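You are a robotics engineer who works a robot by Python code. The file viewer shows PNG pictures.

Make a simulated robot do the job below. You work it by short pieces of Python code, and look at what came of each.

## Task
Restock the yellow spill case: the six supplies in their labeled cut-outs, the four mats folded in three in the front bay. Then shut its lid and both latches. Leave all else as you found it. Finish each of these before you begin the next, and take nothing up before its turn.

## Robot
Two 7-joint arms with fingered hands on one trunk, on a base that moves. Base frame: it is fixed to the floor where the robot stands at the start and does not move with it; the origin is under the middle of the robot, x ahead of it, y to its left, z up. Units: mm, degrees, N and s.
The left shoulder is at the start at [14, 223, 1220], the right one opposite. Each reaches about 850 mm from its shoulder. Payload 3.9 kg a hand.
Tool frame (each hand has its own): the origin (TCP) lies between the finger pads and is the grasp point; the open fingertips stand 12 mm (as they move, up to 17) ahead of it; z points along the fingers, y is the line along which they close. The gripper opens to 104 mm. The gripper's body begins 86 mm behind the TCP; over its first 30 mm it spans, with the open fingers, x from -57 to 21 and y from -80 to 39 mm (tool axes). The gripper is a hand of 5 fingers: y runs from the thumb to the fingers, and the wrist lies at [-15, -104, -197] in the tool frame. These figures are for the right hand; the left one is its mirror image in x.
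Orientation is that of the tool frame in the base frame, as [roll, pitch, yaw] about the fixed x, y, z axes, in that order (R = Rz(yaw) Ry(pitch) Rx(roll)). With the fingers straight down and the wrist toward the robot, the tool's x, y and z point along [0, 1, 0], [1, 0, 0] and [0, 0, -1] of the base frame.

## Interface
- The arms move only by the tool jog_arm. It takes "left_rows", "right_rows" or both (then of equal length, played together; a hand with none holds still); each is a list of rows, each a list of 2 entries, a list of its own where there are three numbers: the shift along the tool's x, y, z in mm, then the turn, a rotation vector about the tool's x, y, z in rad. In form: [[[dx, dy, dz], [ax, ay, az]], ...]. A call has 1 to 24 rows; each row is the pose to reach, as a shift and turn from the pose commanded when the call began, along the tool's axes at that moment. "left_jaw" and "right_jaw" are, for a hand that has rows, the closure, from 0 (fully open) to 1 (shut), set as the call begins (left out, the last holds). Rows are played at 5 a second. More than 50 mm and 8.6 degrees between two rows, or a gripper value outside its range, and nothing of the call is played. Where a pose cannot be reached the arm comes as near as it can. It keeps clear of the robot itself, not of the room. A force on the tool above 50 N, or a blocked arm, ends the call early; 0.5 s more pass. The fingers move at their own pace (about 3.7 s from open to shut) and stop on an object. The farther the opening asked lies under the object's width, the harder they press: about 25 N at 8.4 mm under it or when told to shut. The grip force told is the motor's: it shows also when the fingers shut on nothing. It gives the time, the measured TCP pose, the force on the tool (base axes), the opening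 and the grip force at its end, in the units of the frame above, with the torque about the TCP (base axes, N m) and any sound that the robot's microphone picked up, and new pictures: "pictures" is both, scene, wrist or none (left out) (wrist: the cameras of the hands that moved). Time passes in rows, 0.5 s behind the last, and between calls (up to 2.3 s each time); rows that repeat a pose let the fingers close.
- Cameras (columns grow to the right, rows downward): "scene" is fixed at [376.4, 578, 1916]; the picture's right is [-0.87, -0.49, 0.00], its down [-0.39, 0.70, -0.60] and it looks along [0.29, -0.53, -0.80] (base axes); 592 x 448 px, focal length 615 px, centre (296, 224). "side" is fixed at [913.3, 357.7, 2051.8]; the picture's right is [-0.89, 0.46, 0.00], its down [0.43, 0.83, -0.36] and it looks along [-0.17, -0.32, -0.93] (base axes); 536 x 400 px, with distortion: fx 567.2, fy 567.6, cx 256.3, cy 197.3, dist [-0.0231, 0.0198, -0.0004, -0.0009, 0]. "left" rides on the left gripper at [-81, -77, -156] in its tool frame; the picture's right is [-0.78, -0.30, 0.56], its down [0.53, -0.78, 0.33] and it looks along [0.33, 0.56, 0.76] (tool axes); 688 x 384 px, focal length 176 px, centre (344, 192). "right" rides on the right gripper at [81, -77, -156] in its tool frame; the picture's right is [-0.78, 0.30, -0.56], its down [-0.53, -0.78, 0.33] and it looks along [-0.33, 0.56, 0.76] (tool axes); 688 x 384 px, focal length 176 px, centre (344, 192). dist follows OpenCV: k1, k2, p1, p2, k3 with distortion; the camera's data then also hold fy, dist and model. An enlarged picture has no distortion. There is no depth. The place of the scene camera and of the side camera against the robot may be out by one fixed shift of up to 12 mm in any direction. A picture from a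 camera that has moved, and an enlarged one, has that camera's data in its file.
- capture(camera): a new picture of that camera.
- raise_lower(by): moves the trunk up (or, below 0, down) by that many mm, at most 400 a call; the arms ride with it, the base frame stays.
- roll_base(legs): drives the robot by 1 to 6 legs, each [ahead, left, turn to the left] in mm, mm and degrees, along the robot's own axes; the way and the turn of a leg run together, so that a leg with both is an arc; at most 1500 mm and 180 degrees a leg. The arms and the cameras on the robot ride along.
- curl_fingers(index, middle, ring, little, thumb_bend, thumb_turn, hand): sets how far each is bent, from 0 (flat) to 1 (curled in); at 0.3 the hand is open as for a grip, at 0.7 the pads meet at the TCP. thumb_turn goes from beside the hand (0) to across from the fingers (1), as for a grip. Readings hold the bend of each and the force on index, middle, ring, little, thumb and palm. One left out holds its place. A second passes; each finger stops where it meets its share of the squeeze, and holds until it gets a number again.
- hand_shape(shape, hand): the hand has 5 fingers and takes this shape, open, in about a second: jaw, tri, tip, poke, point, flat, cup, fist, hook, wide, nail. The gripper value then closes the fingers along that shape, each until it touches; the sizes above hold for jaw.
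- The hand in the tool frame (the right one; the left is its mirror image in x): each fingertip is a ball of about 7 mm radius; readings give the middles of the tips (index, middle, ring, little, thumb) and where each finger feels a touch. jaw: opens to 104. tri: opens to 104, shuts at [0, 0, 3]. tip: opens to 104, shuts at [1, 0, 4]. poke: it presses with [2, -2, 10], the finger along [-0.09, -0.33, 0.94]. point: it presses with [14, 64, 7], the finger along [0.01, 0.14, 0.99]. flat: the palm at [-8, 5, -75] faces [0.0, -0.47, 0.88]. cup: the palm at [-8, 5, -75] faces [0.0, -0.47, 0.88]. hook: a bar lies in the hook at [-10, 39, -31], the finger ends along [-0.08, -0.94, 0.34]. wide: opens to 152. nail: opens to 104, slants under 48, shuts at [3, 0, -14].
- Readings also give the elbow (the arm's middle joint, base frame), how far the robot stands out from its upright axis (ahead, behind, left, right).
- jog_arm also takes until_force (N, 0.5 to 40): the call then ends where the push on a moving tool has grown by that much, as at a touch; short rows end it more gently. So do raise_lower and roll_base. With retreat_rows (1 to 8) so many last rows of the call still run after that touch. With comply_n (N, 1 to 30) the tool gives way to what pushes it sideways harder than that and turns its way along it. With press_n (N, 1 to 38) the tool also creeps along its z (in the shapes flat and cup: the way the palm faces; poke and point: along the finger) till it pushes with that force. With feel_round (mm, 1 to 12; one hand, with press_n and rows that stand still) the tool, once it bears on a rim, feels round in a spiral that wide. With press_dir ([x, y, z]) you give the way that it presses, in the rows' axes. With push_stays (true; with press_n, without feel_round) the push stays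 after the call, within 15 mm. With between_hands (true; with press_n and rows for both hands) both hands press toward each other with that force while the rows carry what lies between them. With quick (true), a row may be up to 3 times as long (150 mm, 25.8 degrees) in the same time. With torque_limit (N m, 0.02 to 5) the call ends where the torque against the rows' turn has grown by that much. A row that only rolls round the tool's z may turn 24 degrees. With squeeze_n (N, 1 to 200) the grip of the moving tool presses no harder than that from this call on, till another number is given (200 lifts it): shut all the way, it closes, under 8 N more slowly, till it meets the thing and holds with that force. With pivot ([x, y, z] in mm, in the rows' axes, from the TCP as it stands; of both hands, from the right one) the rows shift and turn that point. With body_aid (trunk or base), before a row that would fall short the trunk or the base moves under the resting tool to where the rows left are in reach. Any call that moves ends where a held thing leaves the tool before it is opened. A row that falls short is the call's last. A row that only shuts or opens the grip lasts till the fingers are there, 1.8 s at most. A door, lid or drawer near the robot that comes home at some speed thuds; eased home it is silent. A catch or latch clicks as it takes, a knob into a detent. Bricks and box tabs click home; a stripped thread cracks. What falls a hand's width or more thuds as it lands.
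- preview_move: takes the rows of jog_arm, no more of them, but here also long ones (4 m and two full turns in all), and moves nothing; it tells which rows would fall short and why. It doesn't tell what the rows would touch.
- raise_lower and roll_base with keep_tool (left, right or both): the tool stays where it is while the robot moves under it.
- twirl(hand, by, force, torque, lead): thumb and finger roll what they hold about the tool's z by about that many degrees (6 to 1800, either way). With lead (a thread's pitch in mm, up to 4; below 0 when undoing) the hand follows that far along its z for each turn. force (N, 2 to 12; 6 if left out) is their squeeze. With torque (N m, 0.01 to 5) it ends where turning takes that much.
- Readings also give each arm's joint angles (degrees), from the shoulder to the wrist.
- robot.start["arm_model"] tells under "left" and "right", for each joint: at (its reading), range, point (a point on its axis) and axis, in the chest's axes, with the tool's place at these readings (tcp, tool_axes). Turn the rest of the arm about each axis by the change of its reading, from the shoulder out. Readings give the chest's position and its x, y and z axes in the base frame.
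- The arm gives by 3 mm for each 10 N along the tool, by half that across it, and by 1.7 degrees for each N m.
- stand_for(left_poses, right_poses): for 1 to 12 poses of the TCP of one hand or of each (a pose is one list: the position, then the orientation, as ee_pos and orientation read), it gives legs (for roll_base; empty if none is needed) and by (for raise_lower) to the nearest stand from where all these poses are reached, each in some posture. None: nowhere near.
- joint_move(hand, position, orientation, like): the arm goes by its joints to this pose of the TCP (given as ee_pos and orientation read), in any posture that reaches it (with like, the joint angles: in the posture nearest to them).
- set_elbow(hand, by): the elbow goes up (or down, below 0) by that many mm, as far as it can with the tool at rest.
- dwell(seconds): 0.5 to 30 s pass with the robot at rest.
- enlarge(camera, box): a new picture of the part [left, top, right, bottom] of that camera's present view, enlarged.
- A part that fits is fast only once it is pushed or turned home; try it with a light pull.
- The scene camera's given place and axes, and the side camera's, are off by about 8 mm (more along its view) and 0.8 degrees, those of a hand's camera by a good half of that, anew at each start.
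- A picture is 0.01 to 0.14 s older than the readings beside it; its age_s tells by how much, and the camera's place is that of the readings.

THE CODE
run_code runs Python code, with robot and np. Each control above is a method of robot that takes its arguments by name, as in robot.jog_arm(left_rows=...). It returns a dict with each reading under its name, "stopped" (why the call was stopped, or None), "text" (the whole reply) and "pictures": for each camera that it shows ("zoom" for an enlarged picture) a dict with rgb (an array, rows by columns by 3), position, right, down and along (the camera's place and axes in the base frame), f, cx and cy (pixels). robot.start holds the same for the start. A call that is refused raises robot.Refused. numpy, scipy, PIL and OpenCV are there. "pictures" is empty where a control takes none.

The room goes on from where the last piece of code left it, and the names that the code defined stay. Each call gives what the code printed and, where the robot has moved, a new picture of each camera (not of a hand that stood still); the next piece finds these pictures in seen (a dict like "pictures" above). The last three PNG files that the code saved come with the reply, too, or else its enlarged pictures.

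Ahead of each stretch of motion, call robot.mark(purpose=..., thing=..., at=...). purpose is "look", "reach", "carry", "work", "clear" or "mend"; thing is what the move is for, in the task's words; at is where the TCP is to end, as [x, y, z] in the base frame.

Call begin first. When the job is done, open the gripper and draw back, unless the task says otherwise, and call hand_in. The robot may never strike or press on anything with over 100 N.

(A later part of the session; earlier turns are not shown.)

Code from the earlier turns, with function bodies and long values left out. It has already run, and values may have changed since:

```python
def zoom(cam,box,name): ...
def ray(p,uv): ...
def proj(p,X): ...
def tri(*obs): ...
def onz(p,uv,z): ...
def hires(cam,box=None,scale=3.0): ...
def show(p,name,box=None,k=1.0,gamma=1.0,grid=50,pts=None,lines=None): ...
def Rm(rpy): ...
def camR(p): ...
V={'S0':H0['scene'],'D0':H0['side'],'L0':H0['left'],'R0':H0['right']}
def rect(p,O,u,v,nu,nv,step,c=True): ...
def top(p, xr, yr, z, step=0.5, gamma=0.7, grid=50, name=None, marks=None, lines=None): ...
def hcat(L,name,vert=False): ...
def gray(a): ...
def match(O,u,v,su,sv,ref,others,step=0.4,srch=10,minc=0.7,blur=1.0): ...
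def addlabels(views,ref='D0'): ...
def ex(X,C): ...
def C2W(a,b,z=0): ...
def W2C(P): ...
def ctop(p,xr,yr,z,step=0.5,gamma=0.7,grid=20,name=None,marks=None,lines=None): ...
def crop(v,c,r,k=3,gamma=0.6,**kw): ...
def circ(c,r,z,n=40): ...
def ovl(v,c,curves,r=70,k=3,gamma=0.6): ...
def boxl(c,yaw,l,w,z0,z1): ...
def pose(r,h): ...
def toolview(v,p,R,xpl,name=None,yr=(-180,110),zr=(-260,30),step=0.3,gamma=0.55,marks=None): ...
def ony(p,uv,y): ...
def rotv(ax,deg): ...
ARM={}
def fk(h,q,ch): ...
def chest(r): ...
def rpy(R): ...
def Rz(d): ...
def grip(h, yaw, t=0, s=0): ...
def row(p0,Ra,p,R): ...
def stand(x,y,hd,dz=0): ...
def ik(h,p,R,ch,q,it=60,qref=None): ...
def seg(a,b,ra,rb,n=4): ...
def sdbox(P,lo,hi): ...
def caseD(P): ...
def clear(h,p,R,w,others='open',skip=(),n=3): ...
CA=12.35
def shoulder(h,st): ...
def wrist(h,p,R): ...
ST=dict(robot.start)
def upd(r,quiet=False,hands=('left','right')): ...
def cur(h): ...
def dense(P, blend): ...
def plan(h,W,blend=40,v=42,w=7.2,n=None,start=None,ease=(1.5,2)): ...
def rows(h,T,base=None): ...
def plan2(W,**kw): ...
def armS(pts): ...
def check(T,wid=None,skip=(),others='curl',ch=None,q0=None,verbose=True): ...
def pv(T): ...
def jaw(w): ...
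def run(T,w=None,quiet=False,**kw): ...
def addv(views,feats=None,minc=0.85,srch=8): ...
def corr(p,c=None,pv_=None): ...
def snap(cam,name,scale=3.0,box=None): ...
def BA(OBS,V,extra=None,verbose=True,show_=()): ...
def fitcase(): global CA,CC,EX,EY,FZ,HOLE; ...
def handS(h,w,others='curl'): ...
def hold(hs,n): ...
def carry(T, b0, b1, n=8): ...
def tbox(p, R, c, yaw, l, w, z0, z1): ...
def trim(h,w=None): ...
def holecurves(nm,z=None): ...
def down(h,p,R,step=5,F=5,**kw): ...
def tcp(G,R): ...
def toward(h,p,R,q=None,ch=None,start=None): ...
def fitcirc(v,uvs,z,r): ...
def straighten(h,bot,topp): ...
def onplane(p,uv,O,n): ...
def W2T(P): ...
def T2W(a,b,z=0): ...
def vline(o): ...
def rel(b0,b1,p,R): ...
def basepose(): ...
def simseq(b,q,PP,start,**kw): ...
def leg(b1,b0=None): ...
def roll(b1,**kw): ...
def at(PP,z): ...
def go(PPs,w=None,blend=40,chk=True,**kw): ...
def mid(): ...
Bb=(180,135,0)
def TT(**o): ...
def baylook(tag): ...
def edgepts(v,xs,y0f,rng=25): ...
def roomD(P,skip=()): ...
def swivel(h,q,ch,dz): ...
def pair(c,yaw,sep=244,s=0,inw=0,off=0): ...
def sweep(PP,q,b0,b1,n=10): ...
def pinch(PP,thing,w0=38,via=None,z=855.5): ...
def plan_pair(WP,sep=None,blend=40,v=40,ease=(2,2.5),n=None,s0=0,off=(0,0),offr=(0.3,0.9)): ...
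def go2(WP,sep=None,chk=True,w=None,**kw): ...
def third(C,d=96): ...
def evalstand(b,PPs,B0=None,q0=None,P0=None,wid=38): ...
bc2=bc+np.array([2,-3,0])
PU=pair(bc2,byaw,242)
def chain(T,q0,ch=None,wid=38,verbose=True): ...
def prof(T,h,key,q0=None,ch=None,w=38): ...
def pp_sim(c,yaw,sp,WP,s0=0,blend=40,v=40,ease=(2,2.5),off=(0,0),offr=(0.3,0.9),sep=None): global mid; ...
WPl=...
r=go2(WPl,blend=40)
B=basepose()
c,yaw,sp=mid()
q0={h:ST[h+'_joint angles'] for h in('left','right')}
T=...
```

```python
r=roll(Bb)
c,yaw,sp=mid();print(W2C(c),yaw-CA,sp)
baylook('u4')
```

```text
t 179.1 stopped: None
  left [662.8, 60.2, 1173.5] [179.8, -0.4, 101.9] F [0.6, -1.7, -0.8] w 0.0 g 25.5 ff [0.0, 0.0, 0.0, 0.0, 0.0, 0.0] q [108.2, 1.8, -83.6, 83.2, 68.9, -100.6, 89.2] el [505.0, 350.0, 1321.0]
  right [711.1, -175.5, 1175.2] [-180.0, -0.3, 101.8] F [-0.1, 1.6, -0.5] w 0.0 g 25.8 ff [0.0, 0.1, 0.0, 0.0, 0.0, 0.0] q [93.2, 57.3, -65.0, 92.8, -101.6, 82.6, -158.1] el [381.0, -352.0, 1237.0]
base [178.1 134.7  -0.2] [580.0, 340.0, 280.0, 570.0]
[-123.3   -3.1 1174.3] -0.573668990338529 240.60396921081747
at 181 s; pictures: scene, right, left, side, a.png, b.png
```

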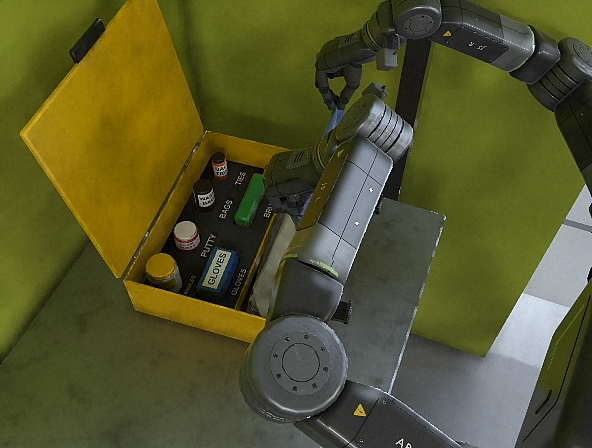

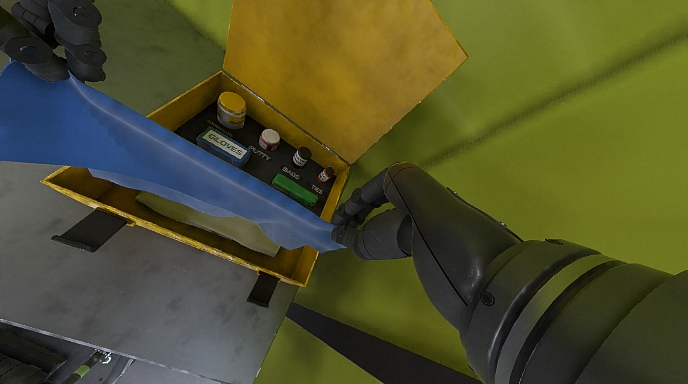

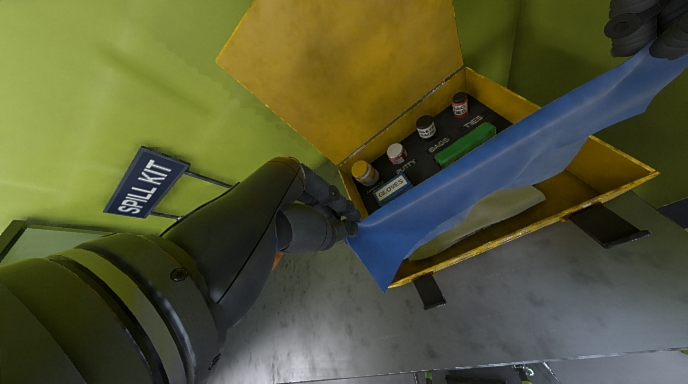

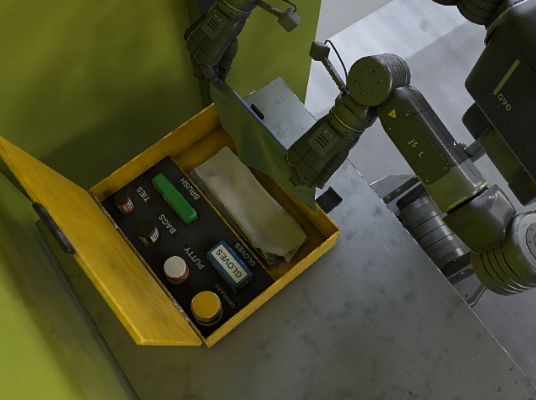

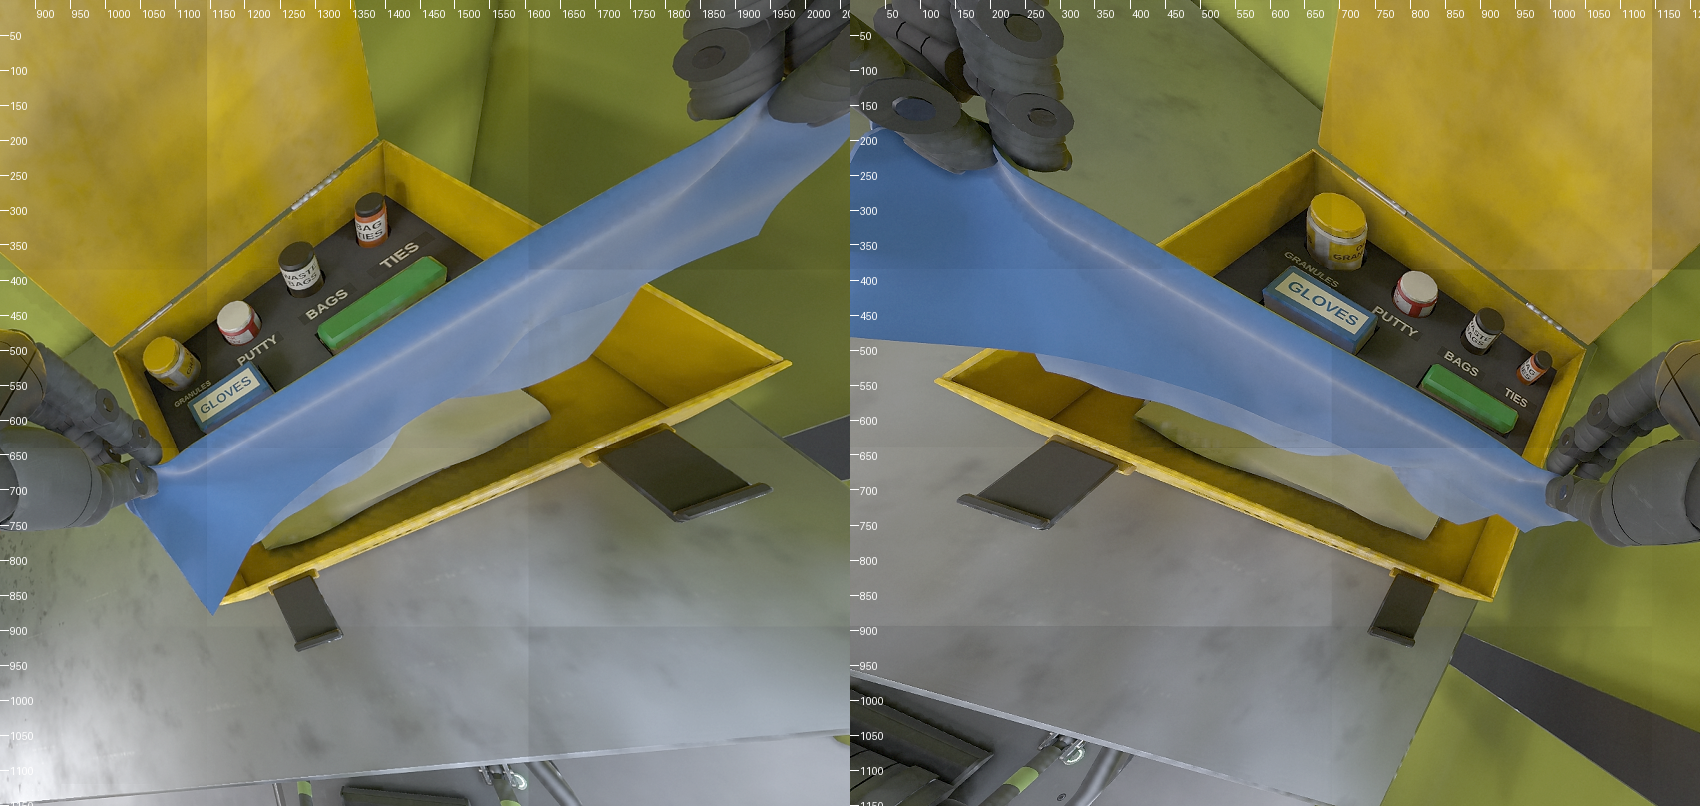

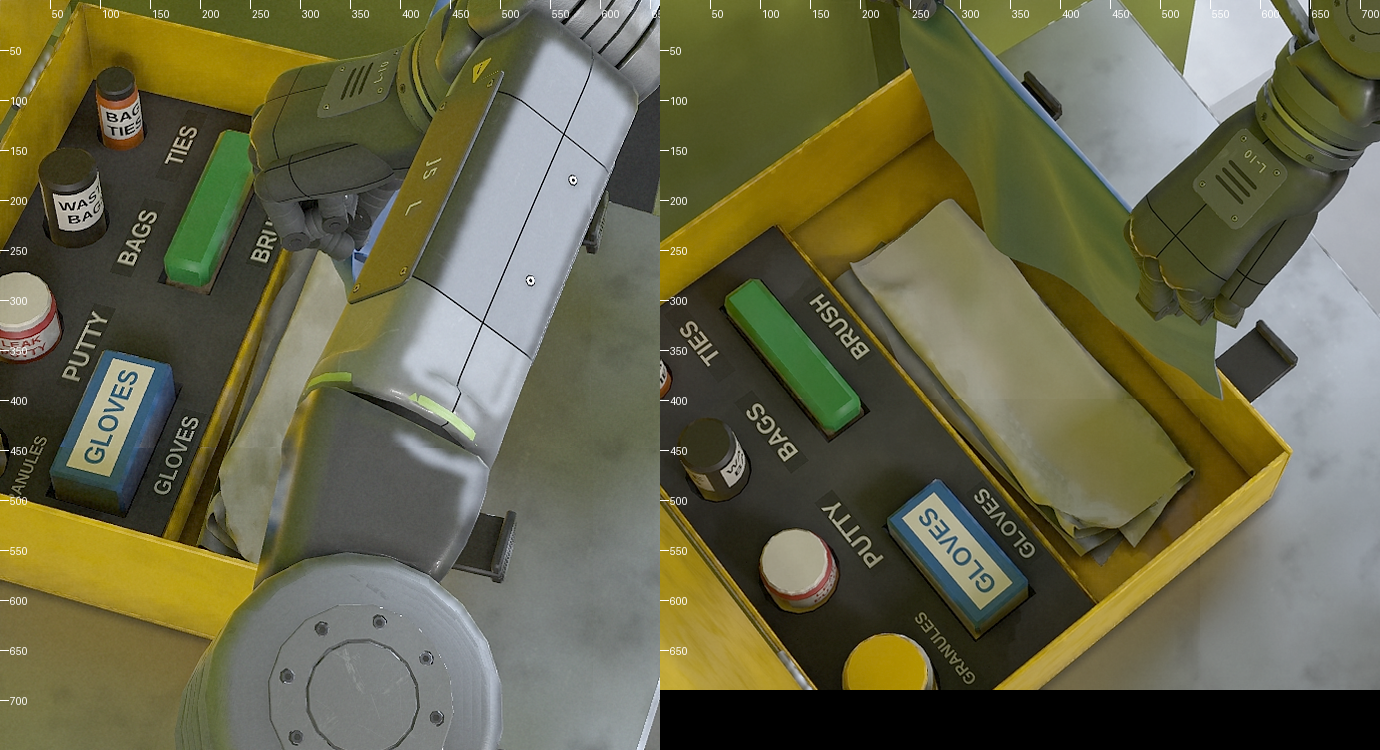

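```python
print(TT(Du4=(562,400),Ru4=(279,530)))
print(TT(Du4=(275,140),Lu4=(1764,413)))
# lower edge from the side camera on z=984
for uv in [(562,400),(520,372),(490,362),(440,315),(390,280),(345,255),(322,225),(300,175),(275,140)]:
    print(uv,W2C(onz(corr(V['Du4']),uv,984)).round(0))
for uv in [(850+587/.7,362/.7),(850+527/.7,387/.7),(850+470/.7,398/.7),(850+380/.7,462/.7),(850+640/.7,289/.7)]:
    print('L',W2C(onz(corr(V['Lu4']),uv,984)).round(0))
for uv in [(279,530),((1150-850)/.7,398/.7),((1250-850)/.7,445/.7),((1390-850)/.7,470/.7),((1440-850)/.7,520/.7),((1460-850)/.7,525/.7)]:
    print('R',W2C(onz(corr(V['Ru4']),uv,984)).round(0))
print(TT(Du4=(190,265),Ru4=((1440-850)/.7,516/.7)), TT(Du4=(290,199),Lu4=(850+550/.7,415/.7),Ru4=((1427-850)/.7,539/.7)))
```

```text
([628.7, 85.7, 988.1], [-150.1, 149.3, 988.1], [0.2, 0.2])
([718.7, -174.7, 1030.7], [-116.9, -124.2, 1030.7], [18.7, 18.7])
(562, 400) [-151.  148.  984.]
(520, 372) [-143.  116.  984.]
(490, 362) [-132.   98.  984.]
(440, 315) [-128.   50.  984.]
(390, 280) [-118.    9.  984.]
(345, 255) [-106.  -25.  984.]
(322, 225) [-108.  -53.  984.]
(300, 175) [-120.  -93.  984.]
(275, 140) [-124. -126.  984.]
L [-132. -125.  984.]
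L [-129.  -92.  984.]
L [-119.  -64.  984.]
L [-131.   10.  984.]
L [-106. -174.  984.]
R [-150.  152.  984.]
R [-139.  104.  984.]
R [-140.   40.  984.]
R [-113.  -53.  984.]
R [-133. -111.  984.]
R [-130. -129.  984.]
([771.7, -213.9, 740.9], [-73.4, -173.7, 740.9], [16.5, 16.5]) ([702.6, -185.5, 867.4], [-135.0, -131.3, 867.4], [0.3, 0.8, 0.5])
at 181 s; pictures: none, as the robot has not moved
```

```python
robot.mark(purpose='work',thing='blue mat',at=C2W(-128,0,890).tolist())
WP=[(C2W(a,b,z),CA) for a,b,z in [(-130,-2,1120),(-145,-2,1080),(-146,-2,1053),(-120,-1,1038),(-85,0,1010),(-32,2,973)]]
r=go2(WP,v=19,blend=15,ease=(1.5,2))
print(W2C(mid()[0]))
baylook('u5')
hcat([ctop(V['Du5'],(-190,10),(-200,200),868,0.45),ctop(V['Su5'],(-190,10),(-200,200),868,0.45)],'c')
```

```text
left n 16 ikerr 0.2 q [ 90.   2. -98.  72.  54. -79.  88.] elbow [ 521.  350. 1212.] [((61, 15), 'lw'), ((71, 15), 'gloves'), ((85, 9), 'front'), ((87, 15), 'foam'), ((98, 9), 'latchL')]
right n 16 ikerr 0.1 q [  75.   46.  -73.   76. -113.   57. -161.] elbow [ 425. -311. 1160.] [((61, 6), 'wall'), ((63, 15), 'rw'), ((78, 15), 'brush'), ((85, 9), 'front'), ((87, 15), 'foam')]
arm-arm 17
preview: ['every row is in reach']
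t 184.9 stopped: None
  left [750.2, 84.6, 972.6] [-179.8, 0.1, 102.0] F [0.0, -1.2, -1.0] w 0.0 g 24.7 ff [0.0, 0.0, 0.1, 0.0, 0.1, 0.0] q [89.6, 2.6, -97.5, 72.2, 54.0, -78.9, 88.1] el [520.0, 355.0, 1211.0]
  right [800.7, -149.6, 972.7] [-179.9, 0.1, 102.3] F [-0.1, 1.4, -0.1] w 0.0 g 25.1 ff [0.0, 0.1, 0.1, 0.0, 0.1, 0.0] q [74.7, 46.0, -72.2, 76.3, -113.5, 57.8, -161.4] el [423.0, -309.0, 1159.0]
   * left joints allow a turn about the tool's z of : [110.0, -50.0]
   * right joints allow a turn about the tool's z of : [120.0, 0.0]
[-31.5   2.9 972.7]
at 185 s; pictures: scene, right, left, side, a.png, b.png, c.png
```

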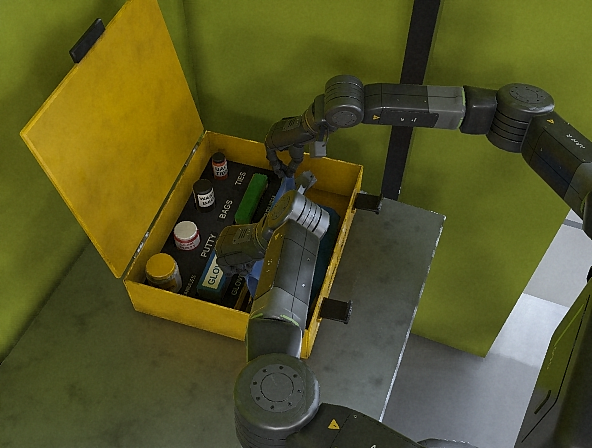

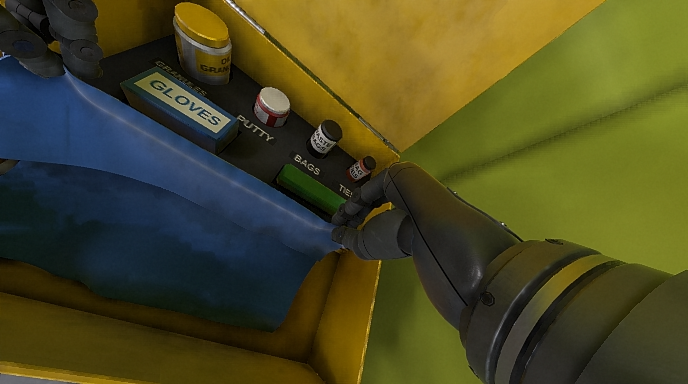

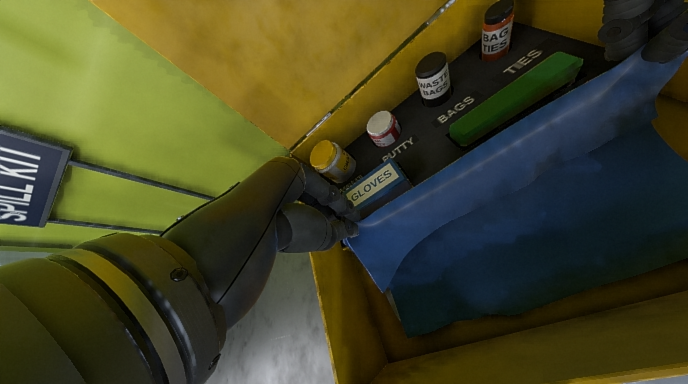

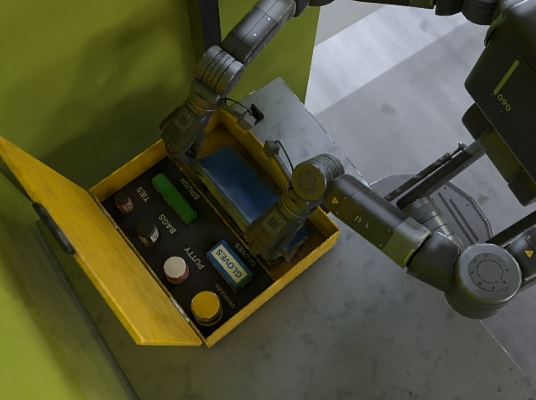

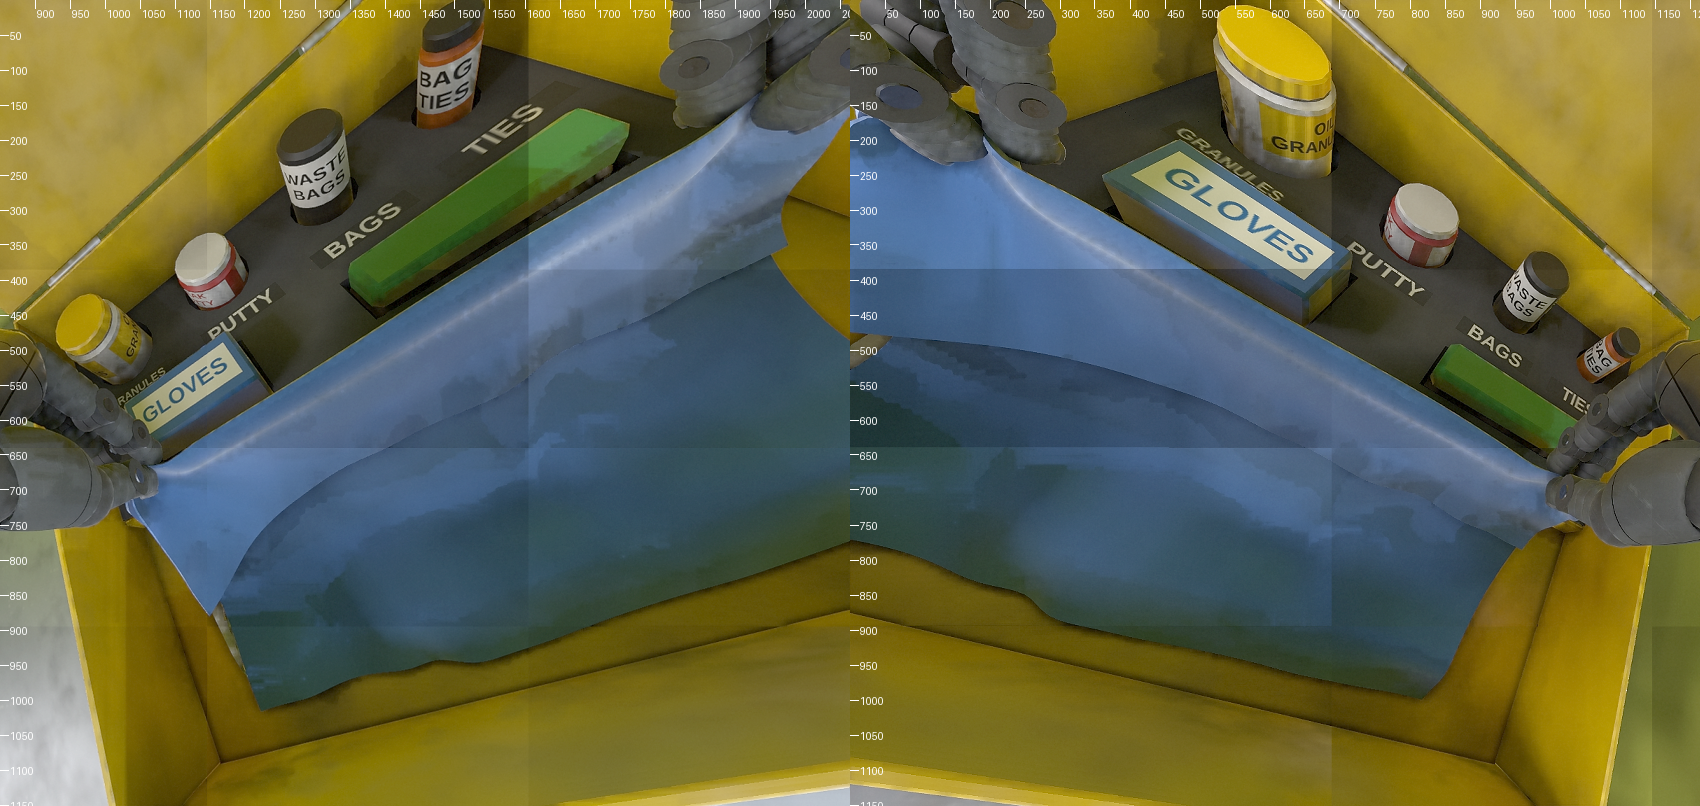

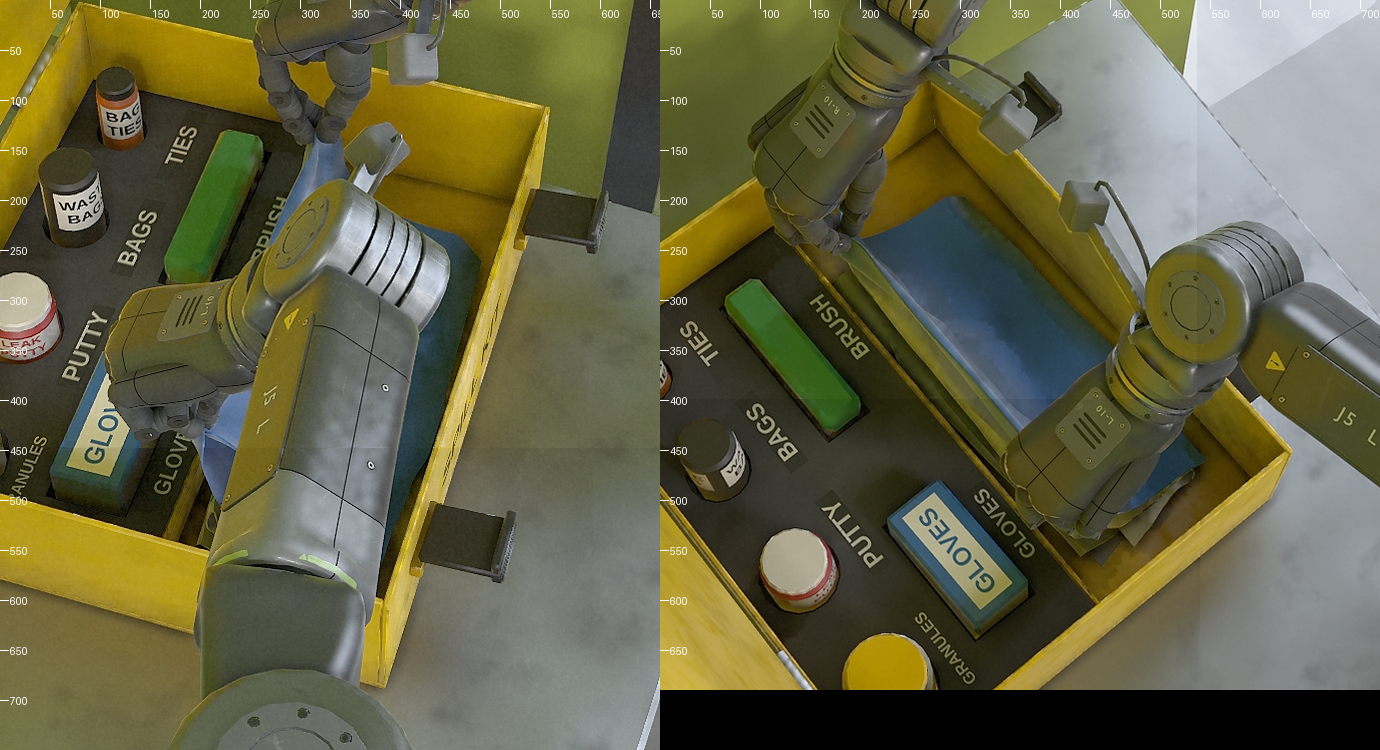

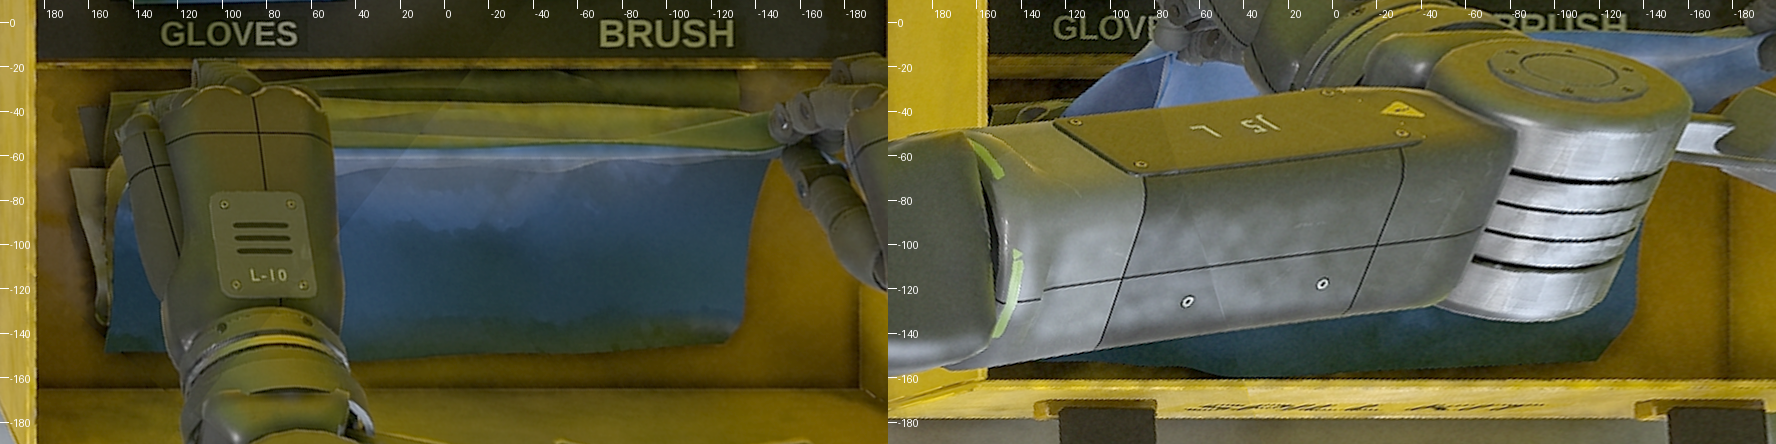

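```python
WP=[(C2W(a,b,z),CA,s) for a,b,z,s in [(-34,3,960,2),(-62,4,946,8),(-92,5,926,15),(-116,6,905,21),(-133,6,891,25)]]
r=go2(WP,v=14,blend=10,ease=(1.5,2))
print(W2C(mid()[0]))
baylook('u6')
hcat([ctop(V['Du6'],(-190,10),(-200,200),875,0.45),ctop(V['Su6'],(-190,10),(-200,200),875,0.45)],'c')
```

```text
left n 12 ikerr 0.1 q [ 80.   3. -94.  72.  69. -81.  84.] elbow [ 516.  353. 1157.] [((16, 11), 'lw'), ((18, 11), 'front'), ((22, 11), 'latchL'), ((35, 11), 'table'), ((59, 8), 'foam')]
right n 12 ikerr 0.1 q [  71.   46.  -78.   76. -106.   74. -163.] elbow [ 419. -312. 1144.] [((18, 11), 'front'), ((22, 11), 'latchR'), ((28, 11), 'rw'), ((35, 11), 'table'), ((59, 8), 'foam')]
arm-arm 16
preview: ['every row is in reach']
t 187.9 stopped: None
  left [650.4, 66.1, 891.5] [-155.2, -0.2, 102.1] F [0.6, -1.2, -1.4] w 0.0 g 25.0 ff [0.1, 0.0, 0.0, 0.0, 0.1, 0.0] q [79.6, 2.7, -93.4, 72.0, 68.2, -81.5, 84.2] el [513.9, 355.0, 1157.0]
  right [700.9, -167.4, 891.3] [-155.3, -0.2, 102.0] F [1.1, 1.2, -0.9] w 0.0 g 25.1 ff [0.1, 0.0, 0.1, 0.0, 0.0, 0.1] q [71.3, 46.6, -77.4, 76.5, -106.1, 73.4, -162.6] el [417.0, -311.0, 1146.0]
   * left joints allow a turn about the tool's z of : [110.0, -50.0]
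   * right joints allow a turn about the tool's z of : [120.0, 0.0]
[-132.9    6.1  891.4]
at 188 s; pictures: scene, right, left, side, a.png, b.png, c.png
```

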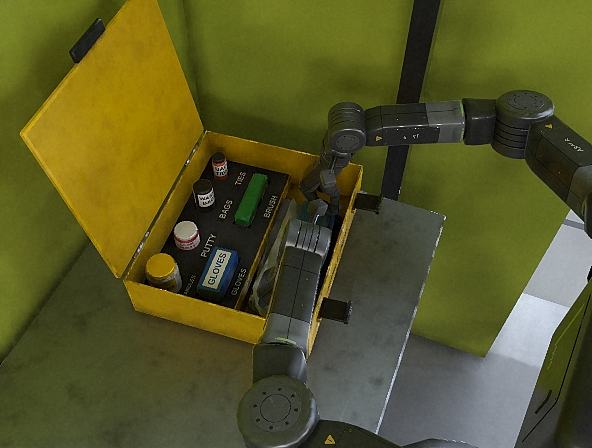

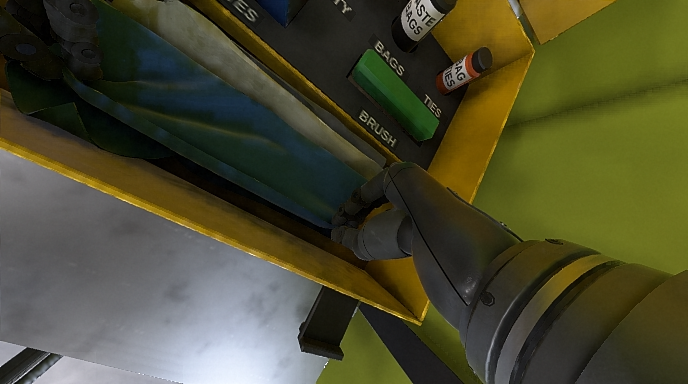

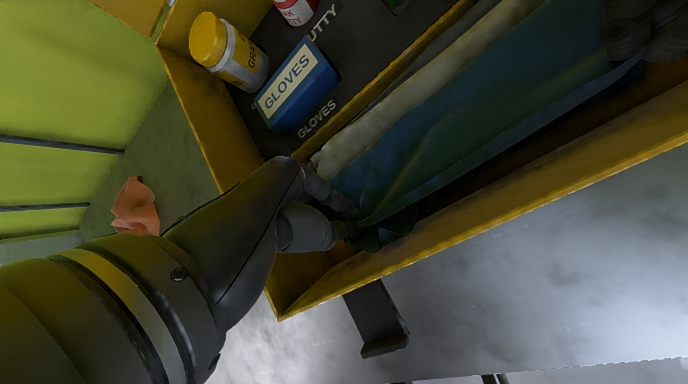

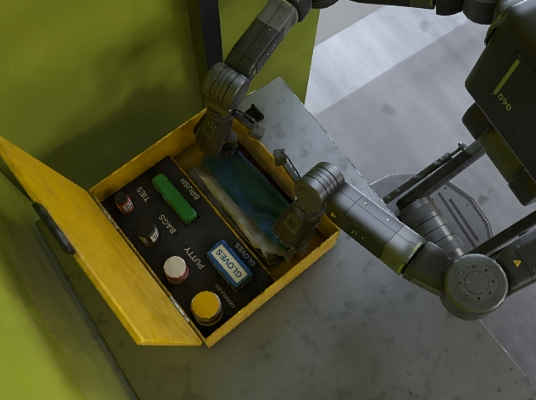

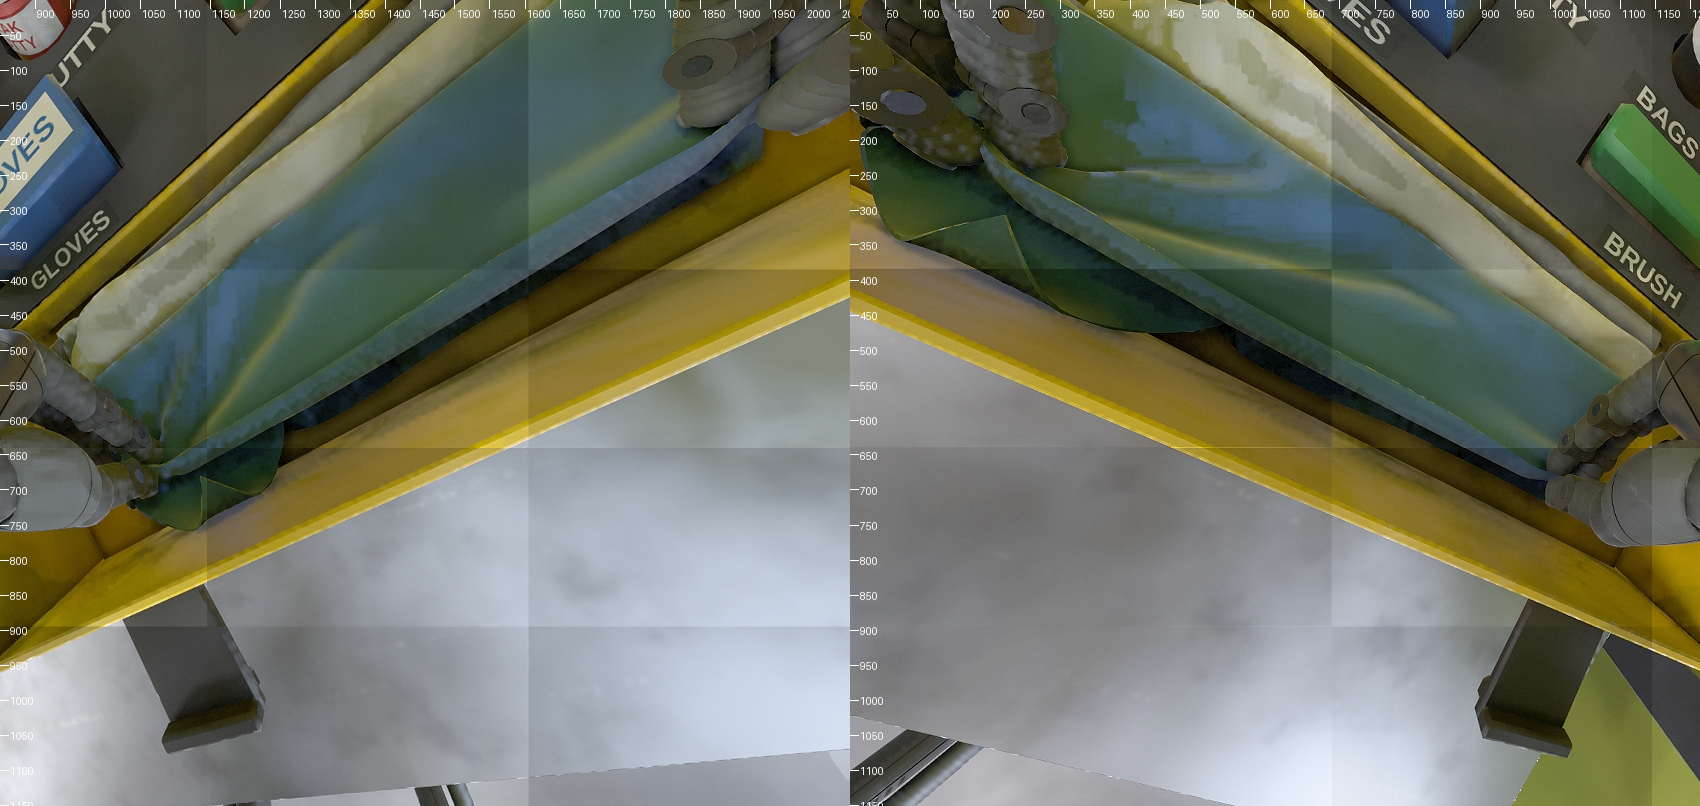

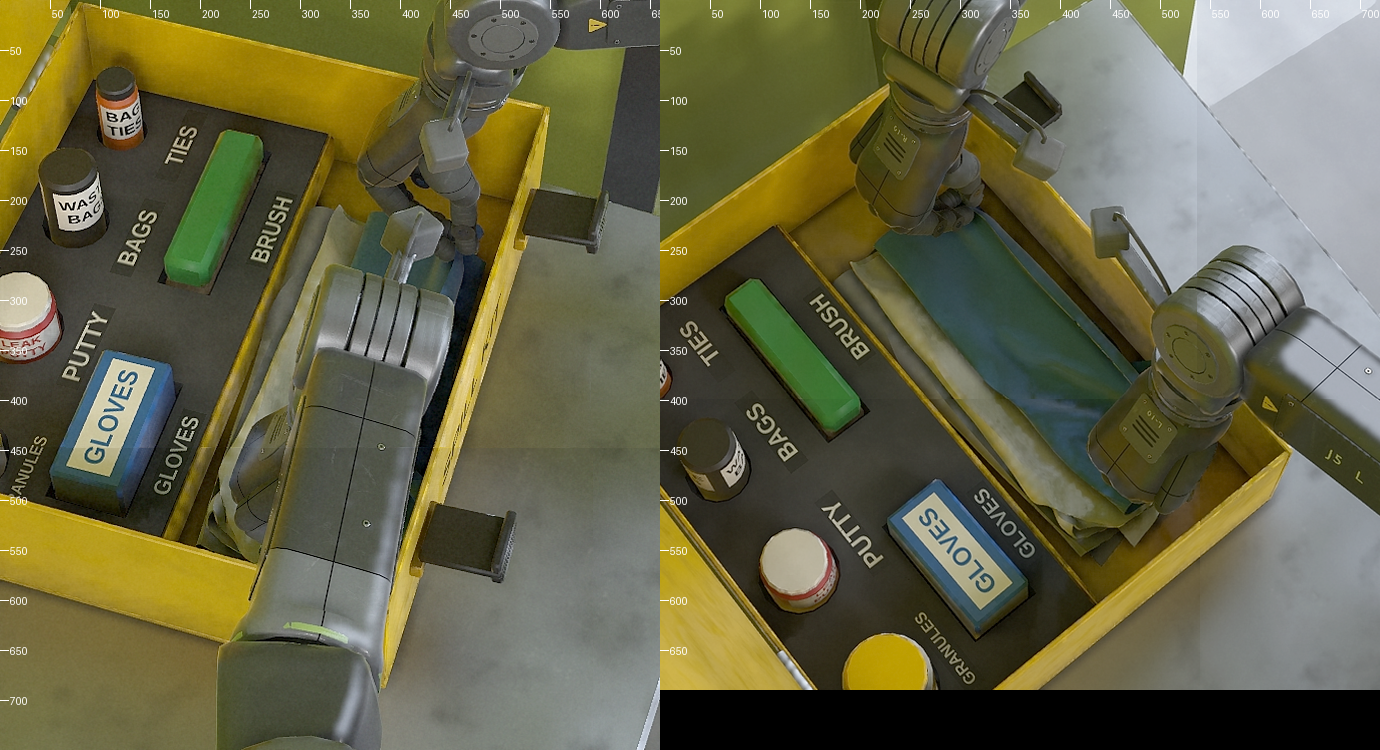

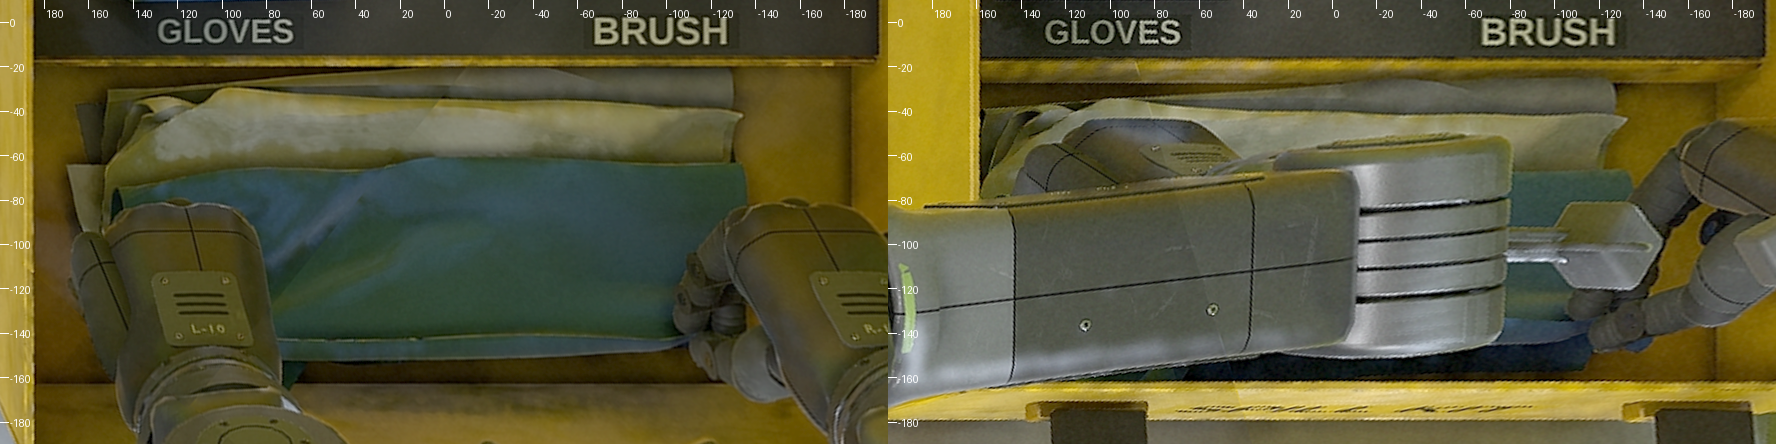

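```python
robot.mark(purpose='mend',thing='blue mat',at=C2W(-16,4,980).tolist())
WP=[(C2W(a,b,z),CA,s) for a,b,z,s in [(-116,6,907,19),(-85,5,938,4),(-48,4,966,-14),(-16,4,980,-26)]]
r=go2(WP,v=22,blend=12,ease=(1.5,2),s0=25)
print(W2C(mid()[0]))
baylook('u7')
```

```text
left n 12 ikerr 0.1 q [  90.    1. -109.   82.   28.  -84.  108.] elbow [ 521.  345. 1209.] [((19, 0), 'lw'), ((24, 0), 'front'), ((28, 0), 'latchL'), ((41, 0), 'table'), ((62, 0), 'foam')]
right n 12 ikerr 0.1 q [  61.   54.  -67.   89. -142.   32. -140.] elbow [ 376. -342. 1125.] [((24, 0), 'front'), ((28, 0), 'latchR'), ((30, 0), 'rw'), ((41, 0), 'table'), ((61, 0), 'foam')]
arm-arm 15
preview: ['every row is in reach']
t 190.8 stopped: None
  left [764.9, 88.9, 979.8] [154.1, 0.3, 102.2] F [-0.3, -2.1, -0.8] w 0.0 g 24.3 ff [0.0, 0.1, 0.1, 0.1, 0.0, 0.0] q [89.9, 1.3, -108.9, 82.4, 28.4, -84.3, 108.6] el [520.0, 348.0, 1209.9]
  right [816.1, -145.1, 979.9] [154.3, 0.0, 102.1] F [-1.9, 2.9, -0.6] w 0.0 g 25.0 ff [0.1, 0.1, 0.0, 0.1, 0.1, 0.0] q [61.5, 53.8, -66.7, 89.4, -141.4, 32.4, -140.5] el [375.0, -339.0, 1126.0]
   * left joints allow a turn about the tool's z of : [80.0, -70.0]
   * right joints allow a turn about the tool's z of : [180.0, -10.0]
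[-15.9   4.  979.8]
at 191 s; pictures: scene, right, left, side, a.png, b.png
```

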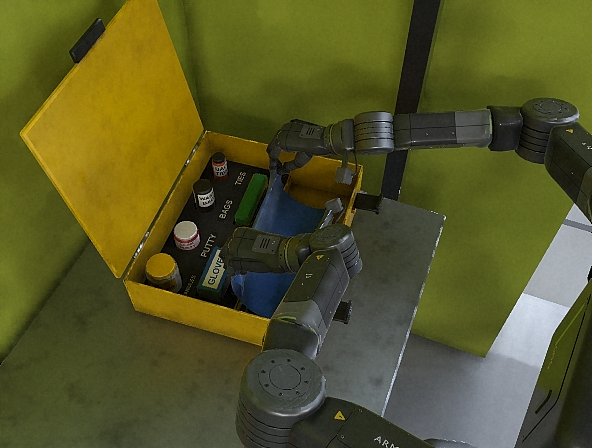

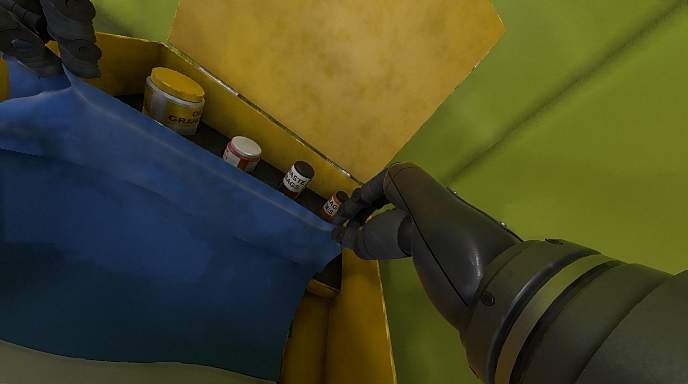

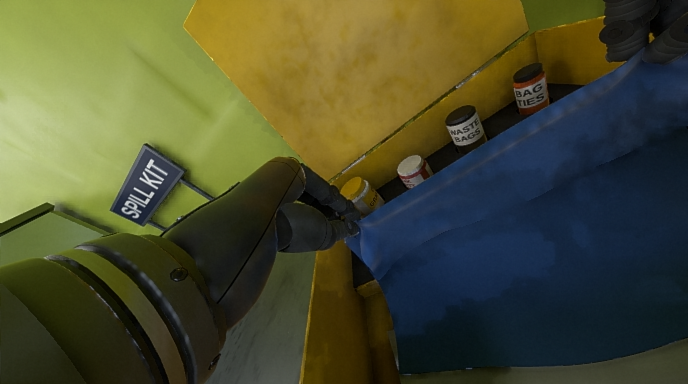

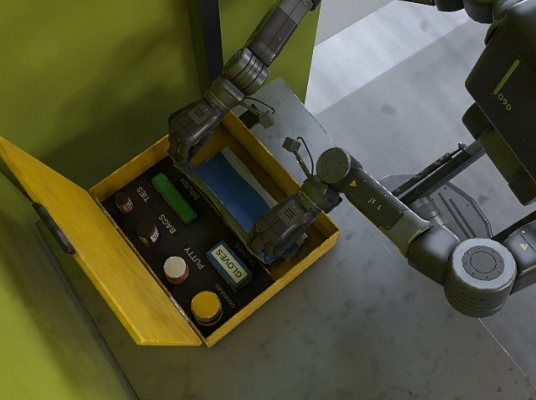

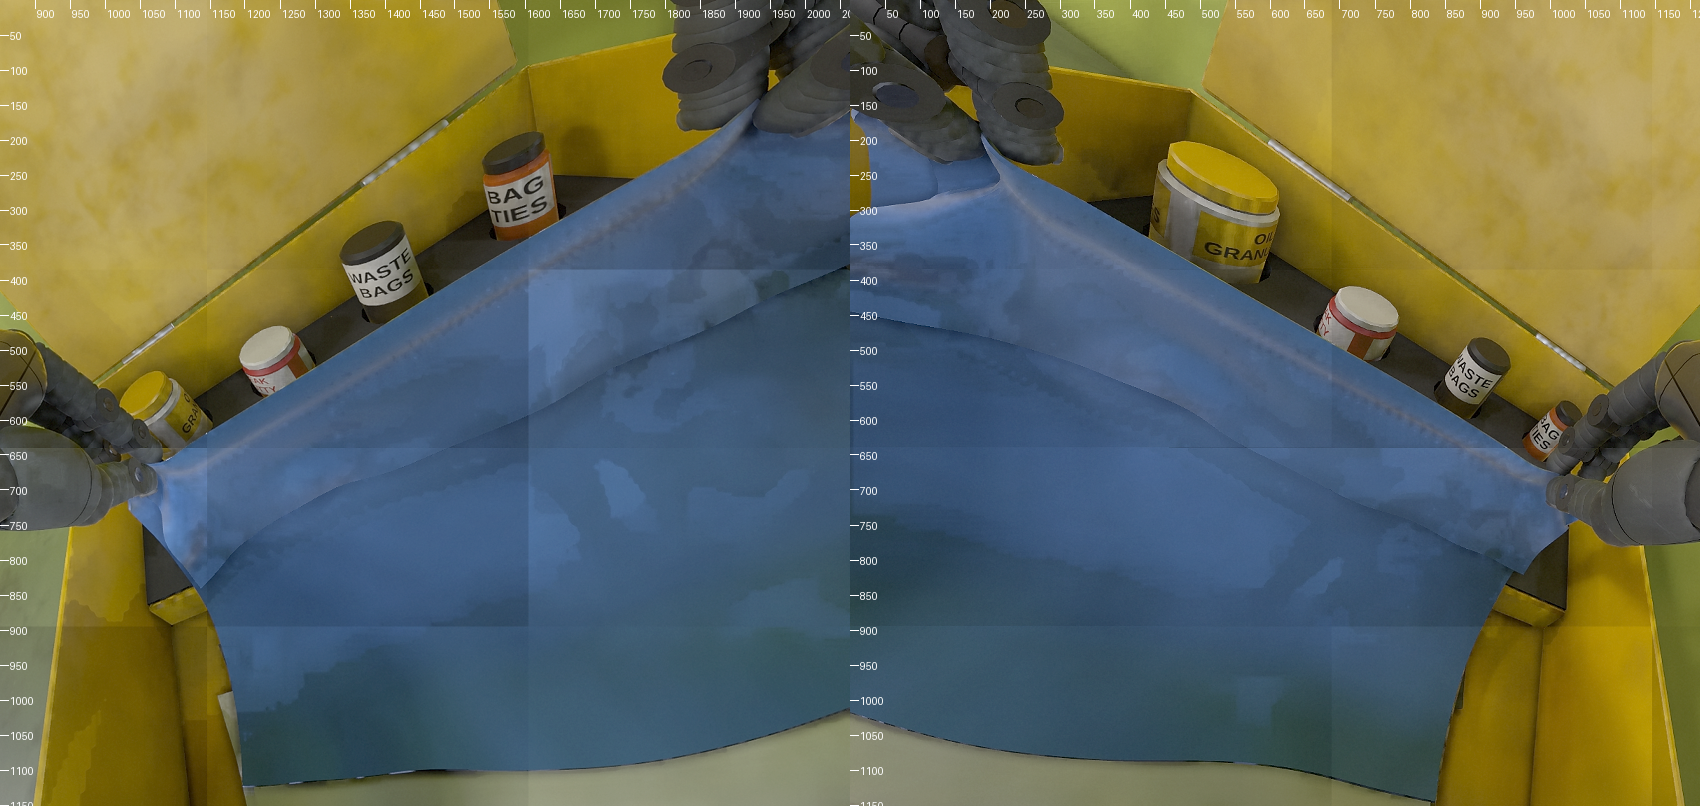

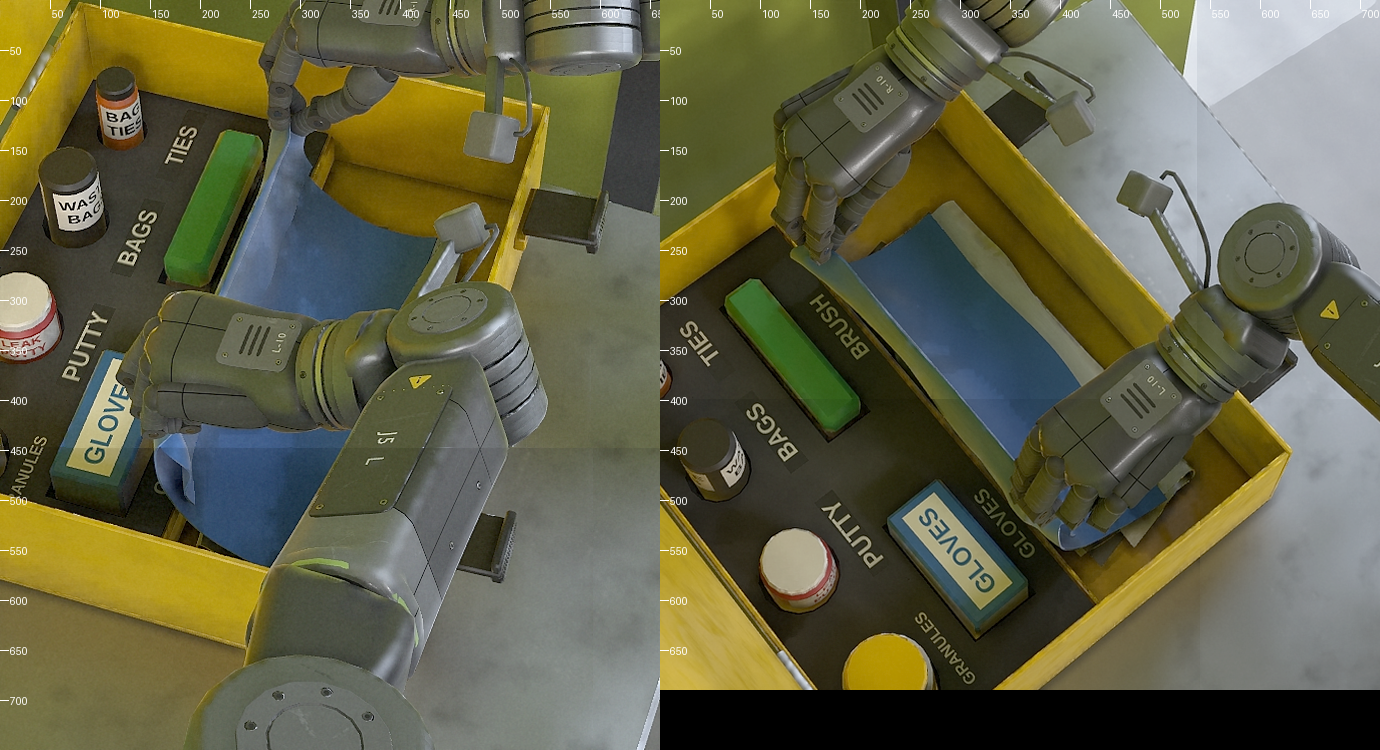

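```python
hcat([ctop(V['Du7'],(-190,10),(-200,200),868,0.45),ctop(V['Lu7'],(-190,10),(-200,200),868,0.45)],'c')
print('flap L corner',TT(Lu7=(850+201/.7,588/.7),Su7=(194,503)))
print('flap R corner',TT(Ru7=((1523-850)/.7,573/.7),Su7=(303,178)))
print('edge L',W2C(onz(corr(V['Lu7']),(850+243/.7,786/.7),868)),'edge R',TT(Du7=(270,213),Ru7=((1432-850)/.7,800/.7)))
show(V['Su7'],'a',[100,330,400,620],3,gamma=0.7)
```

```text
flap L corner ([744.4, 101.8, 896.8], [-33.6, 140.7, 896.8], [0.4, 0.4])
flap R corner ([828.4, -177.0, 879.5], [-10.2, -149.6, 879.5], [3.5, 3.5])
edge L [-109.7  153.3  868. ] edge R ([720.9, -182.5, 864.7], [-116.4, -132.3, 864.7], [0.7, 0.7])
at 191 s; pictures: c.png, a.png
```

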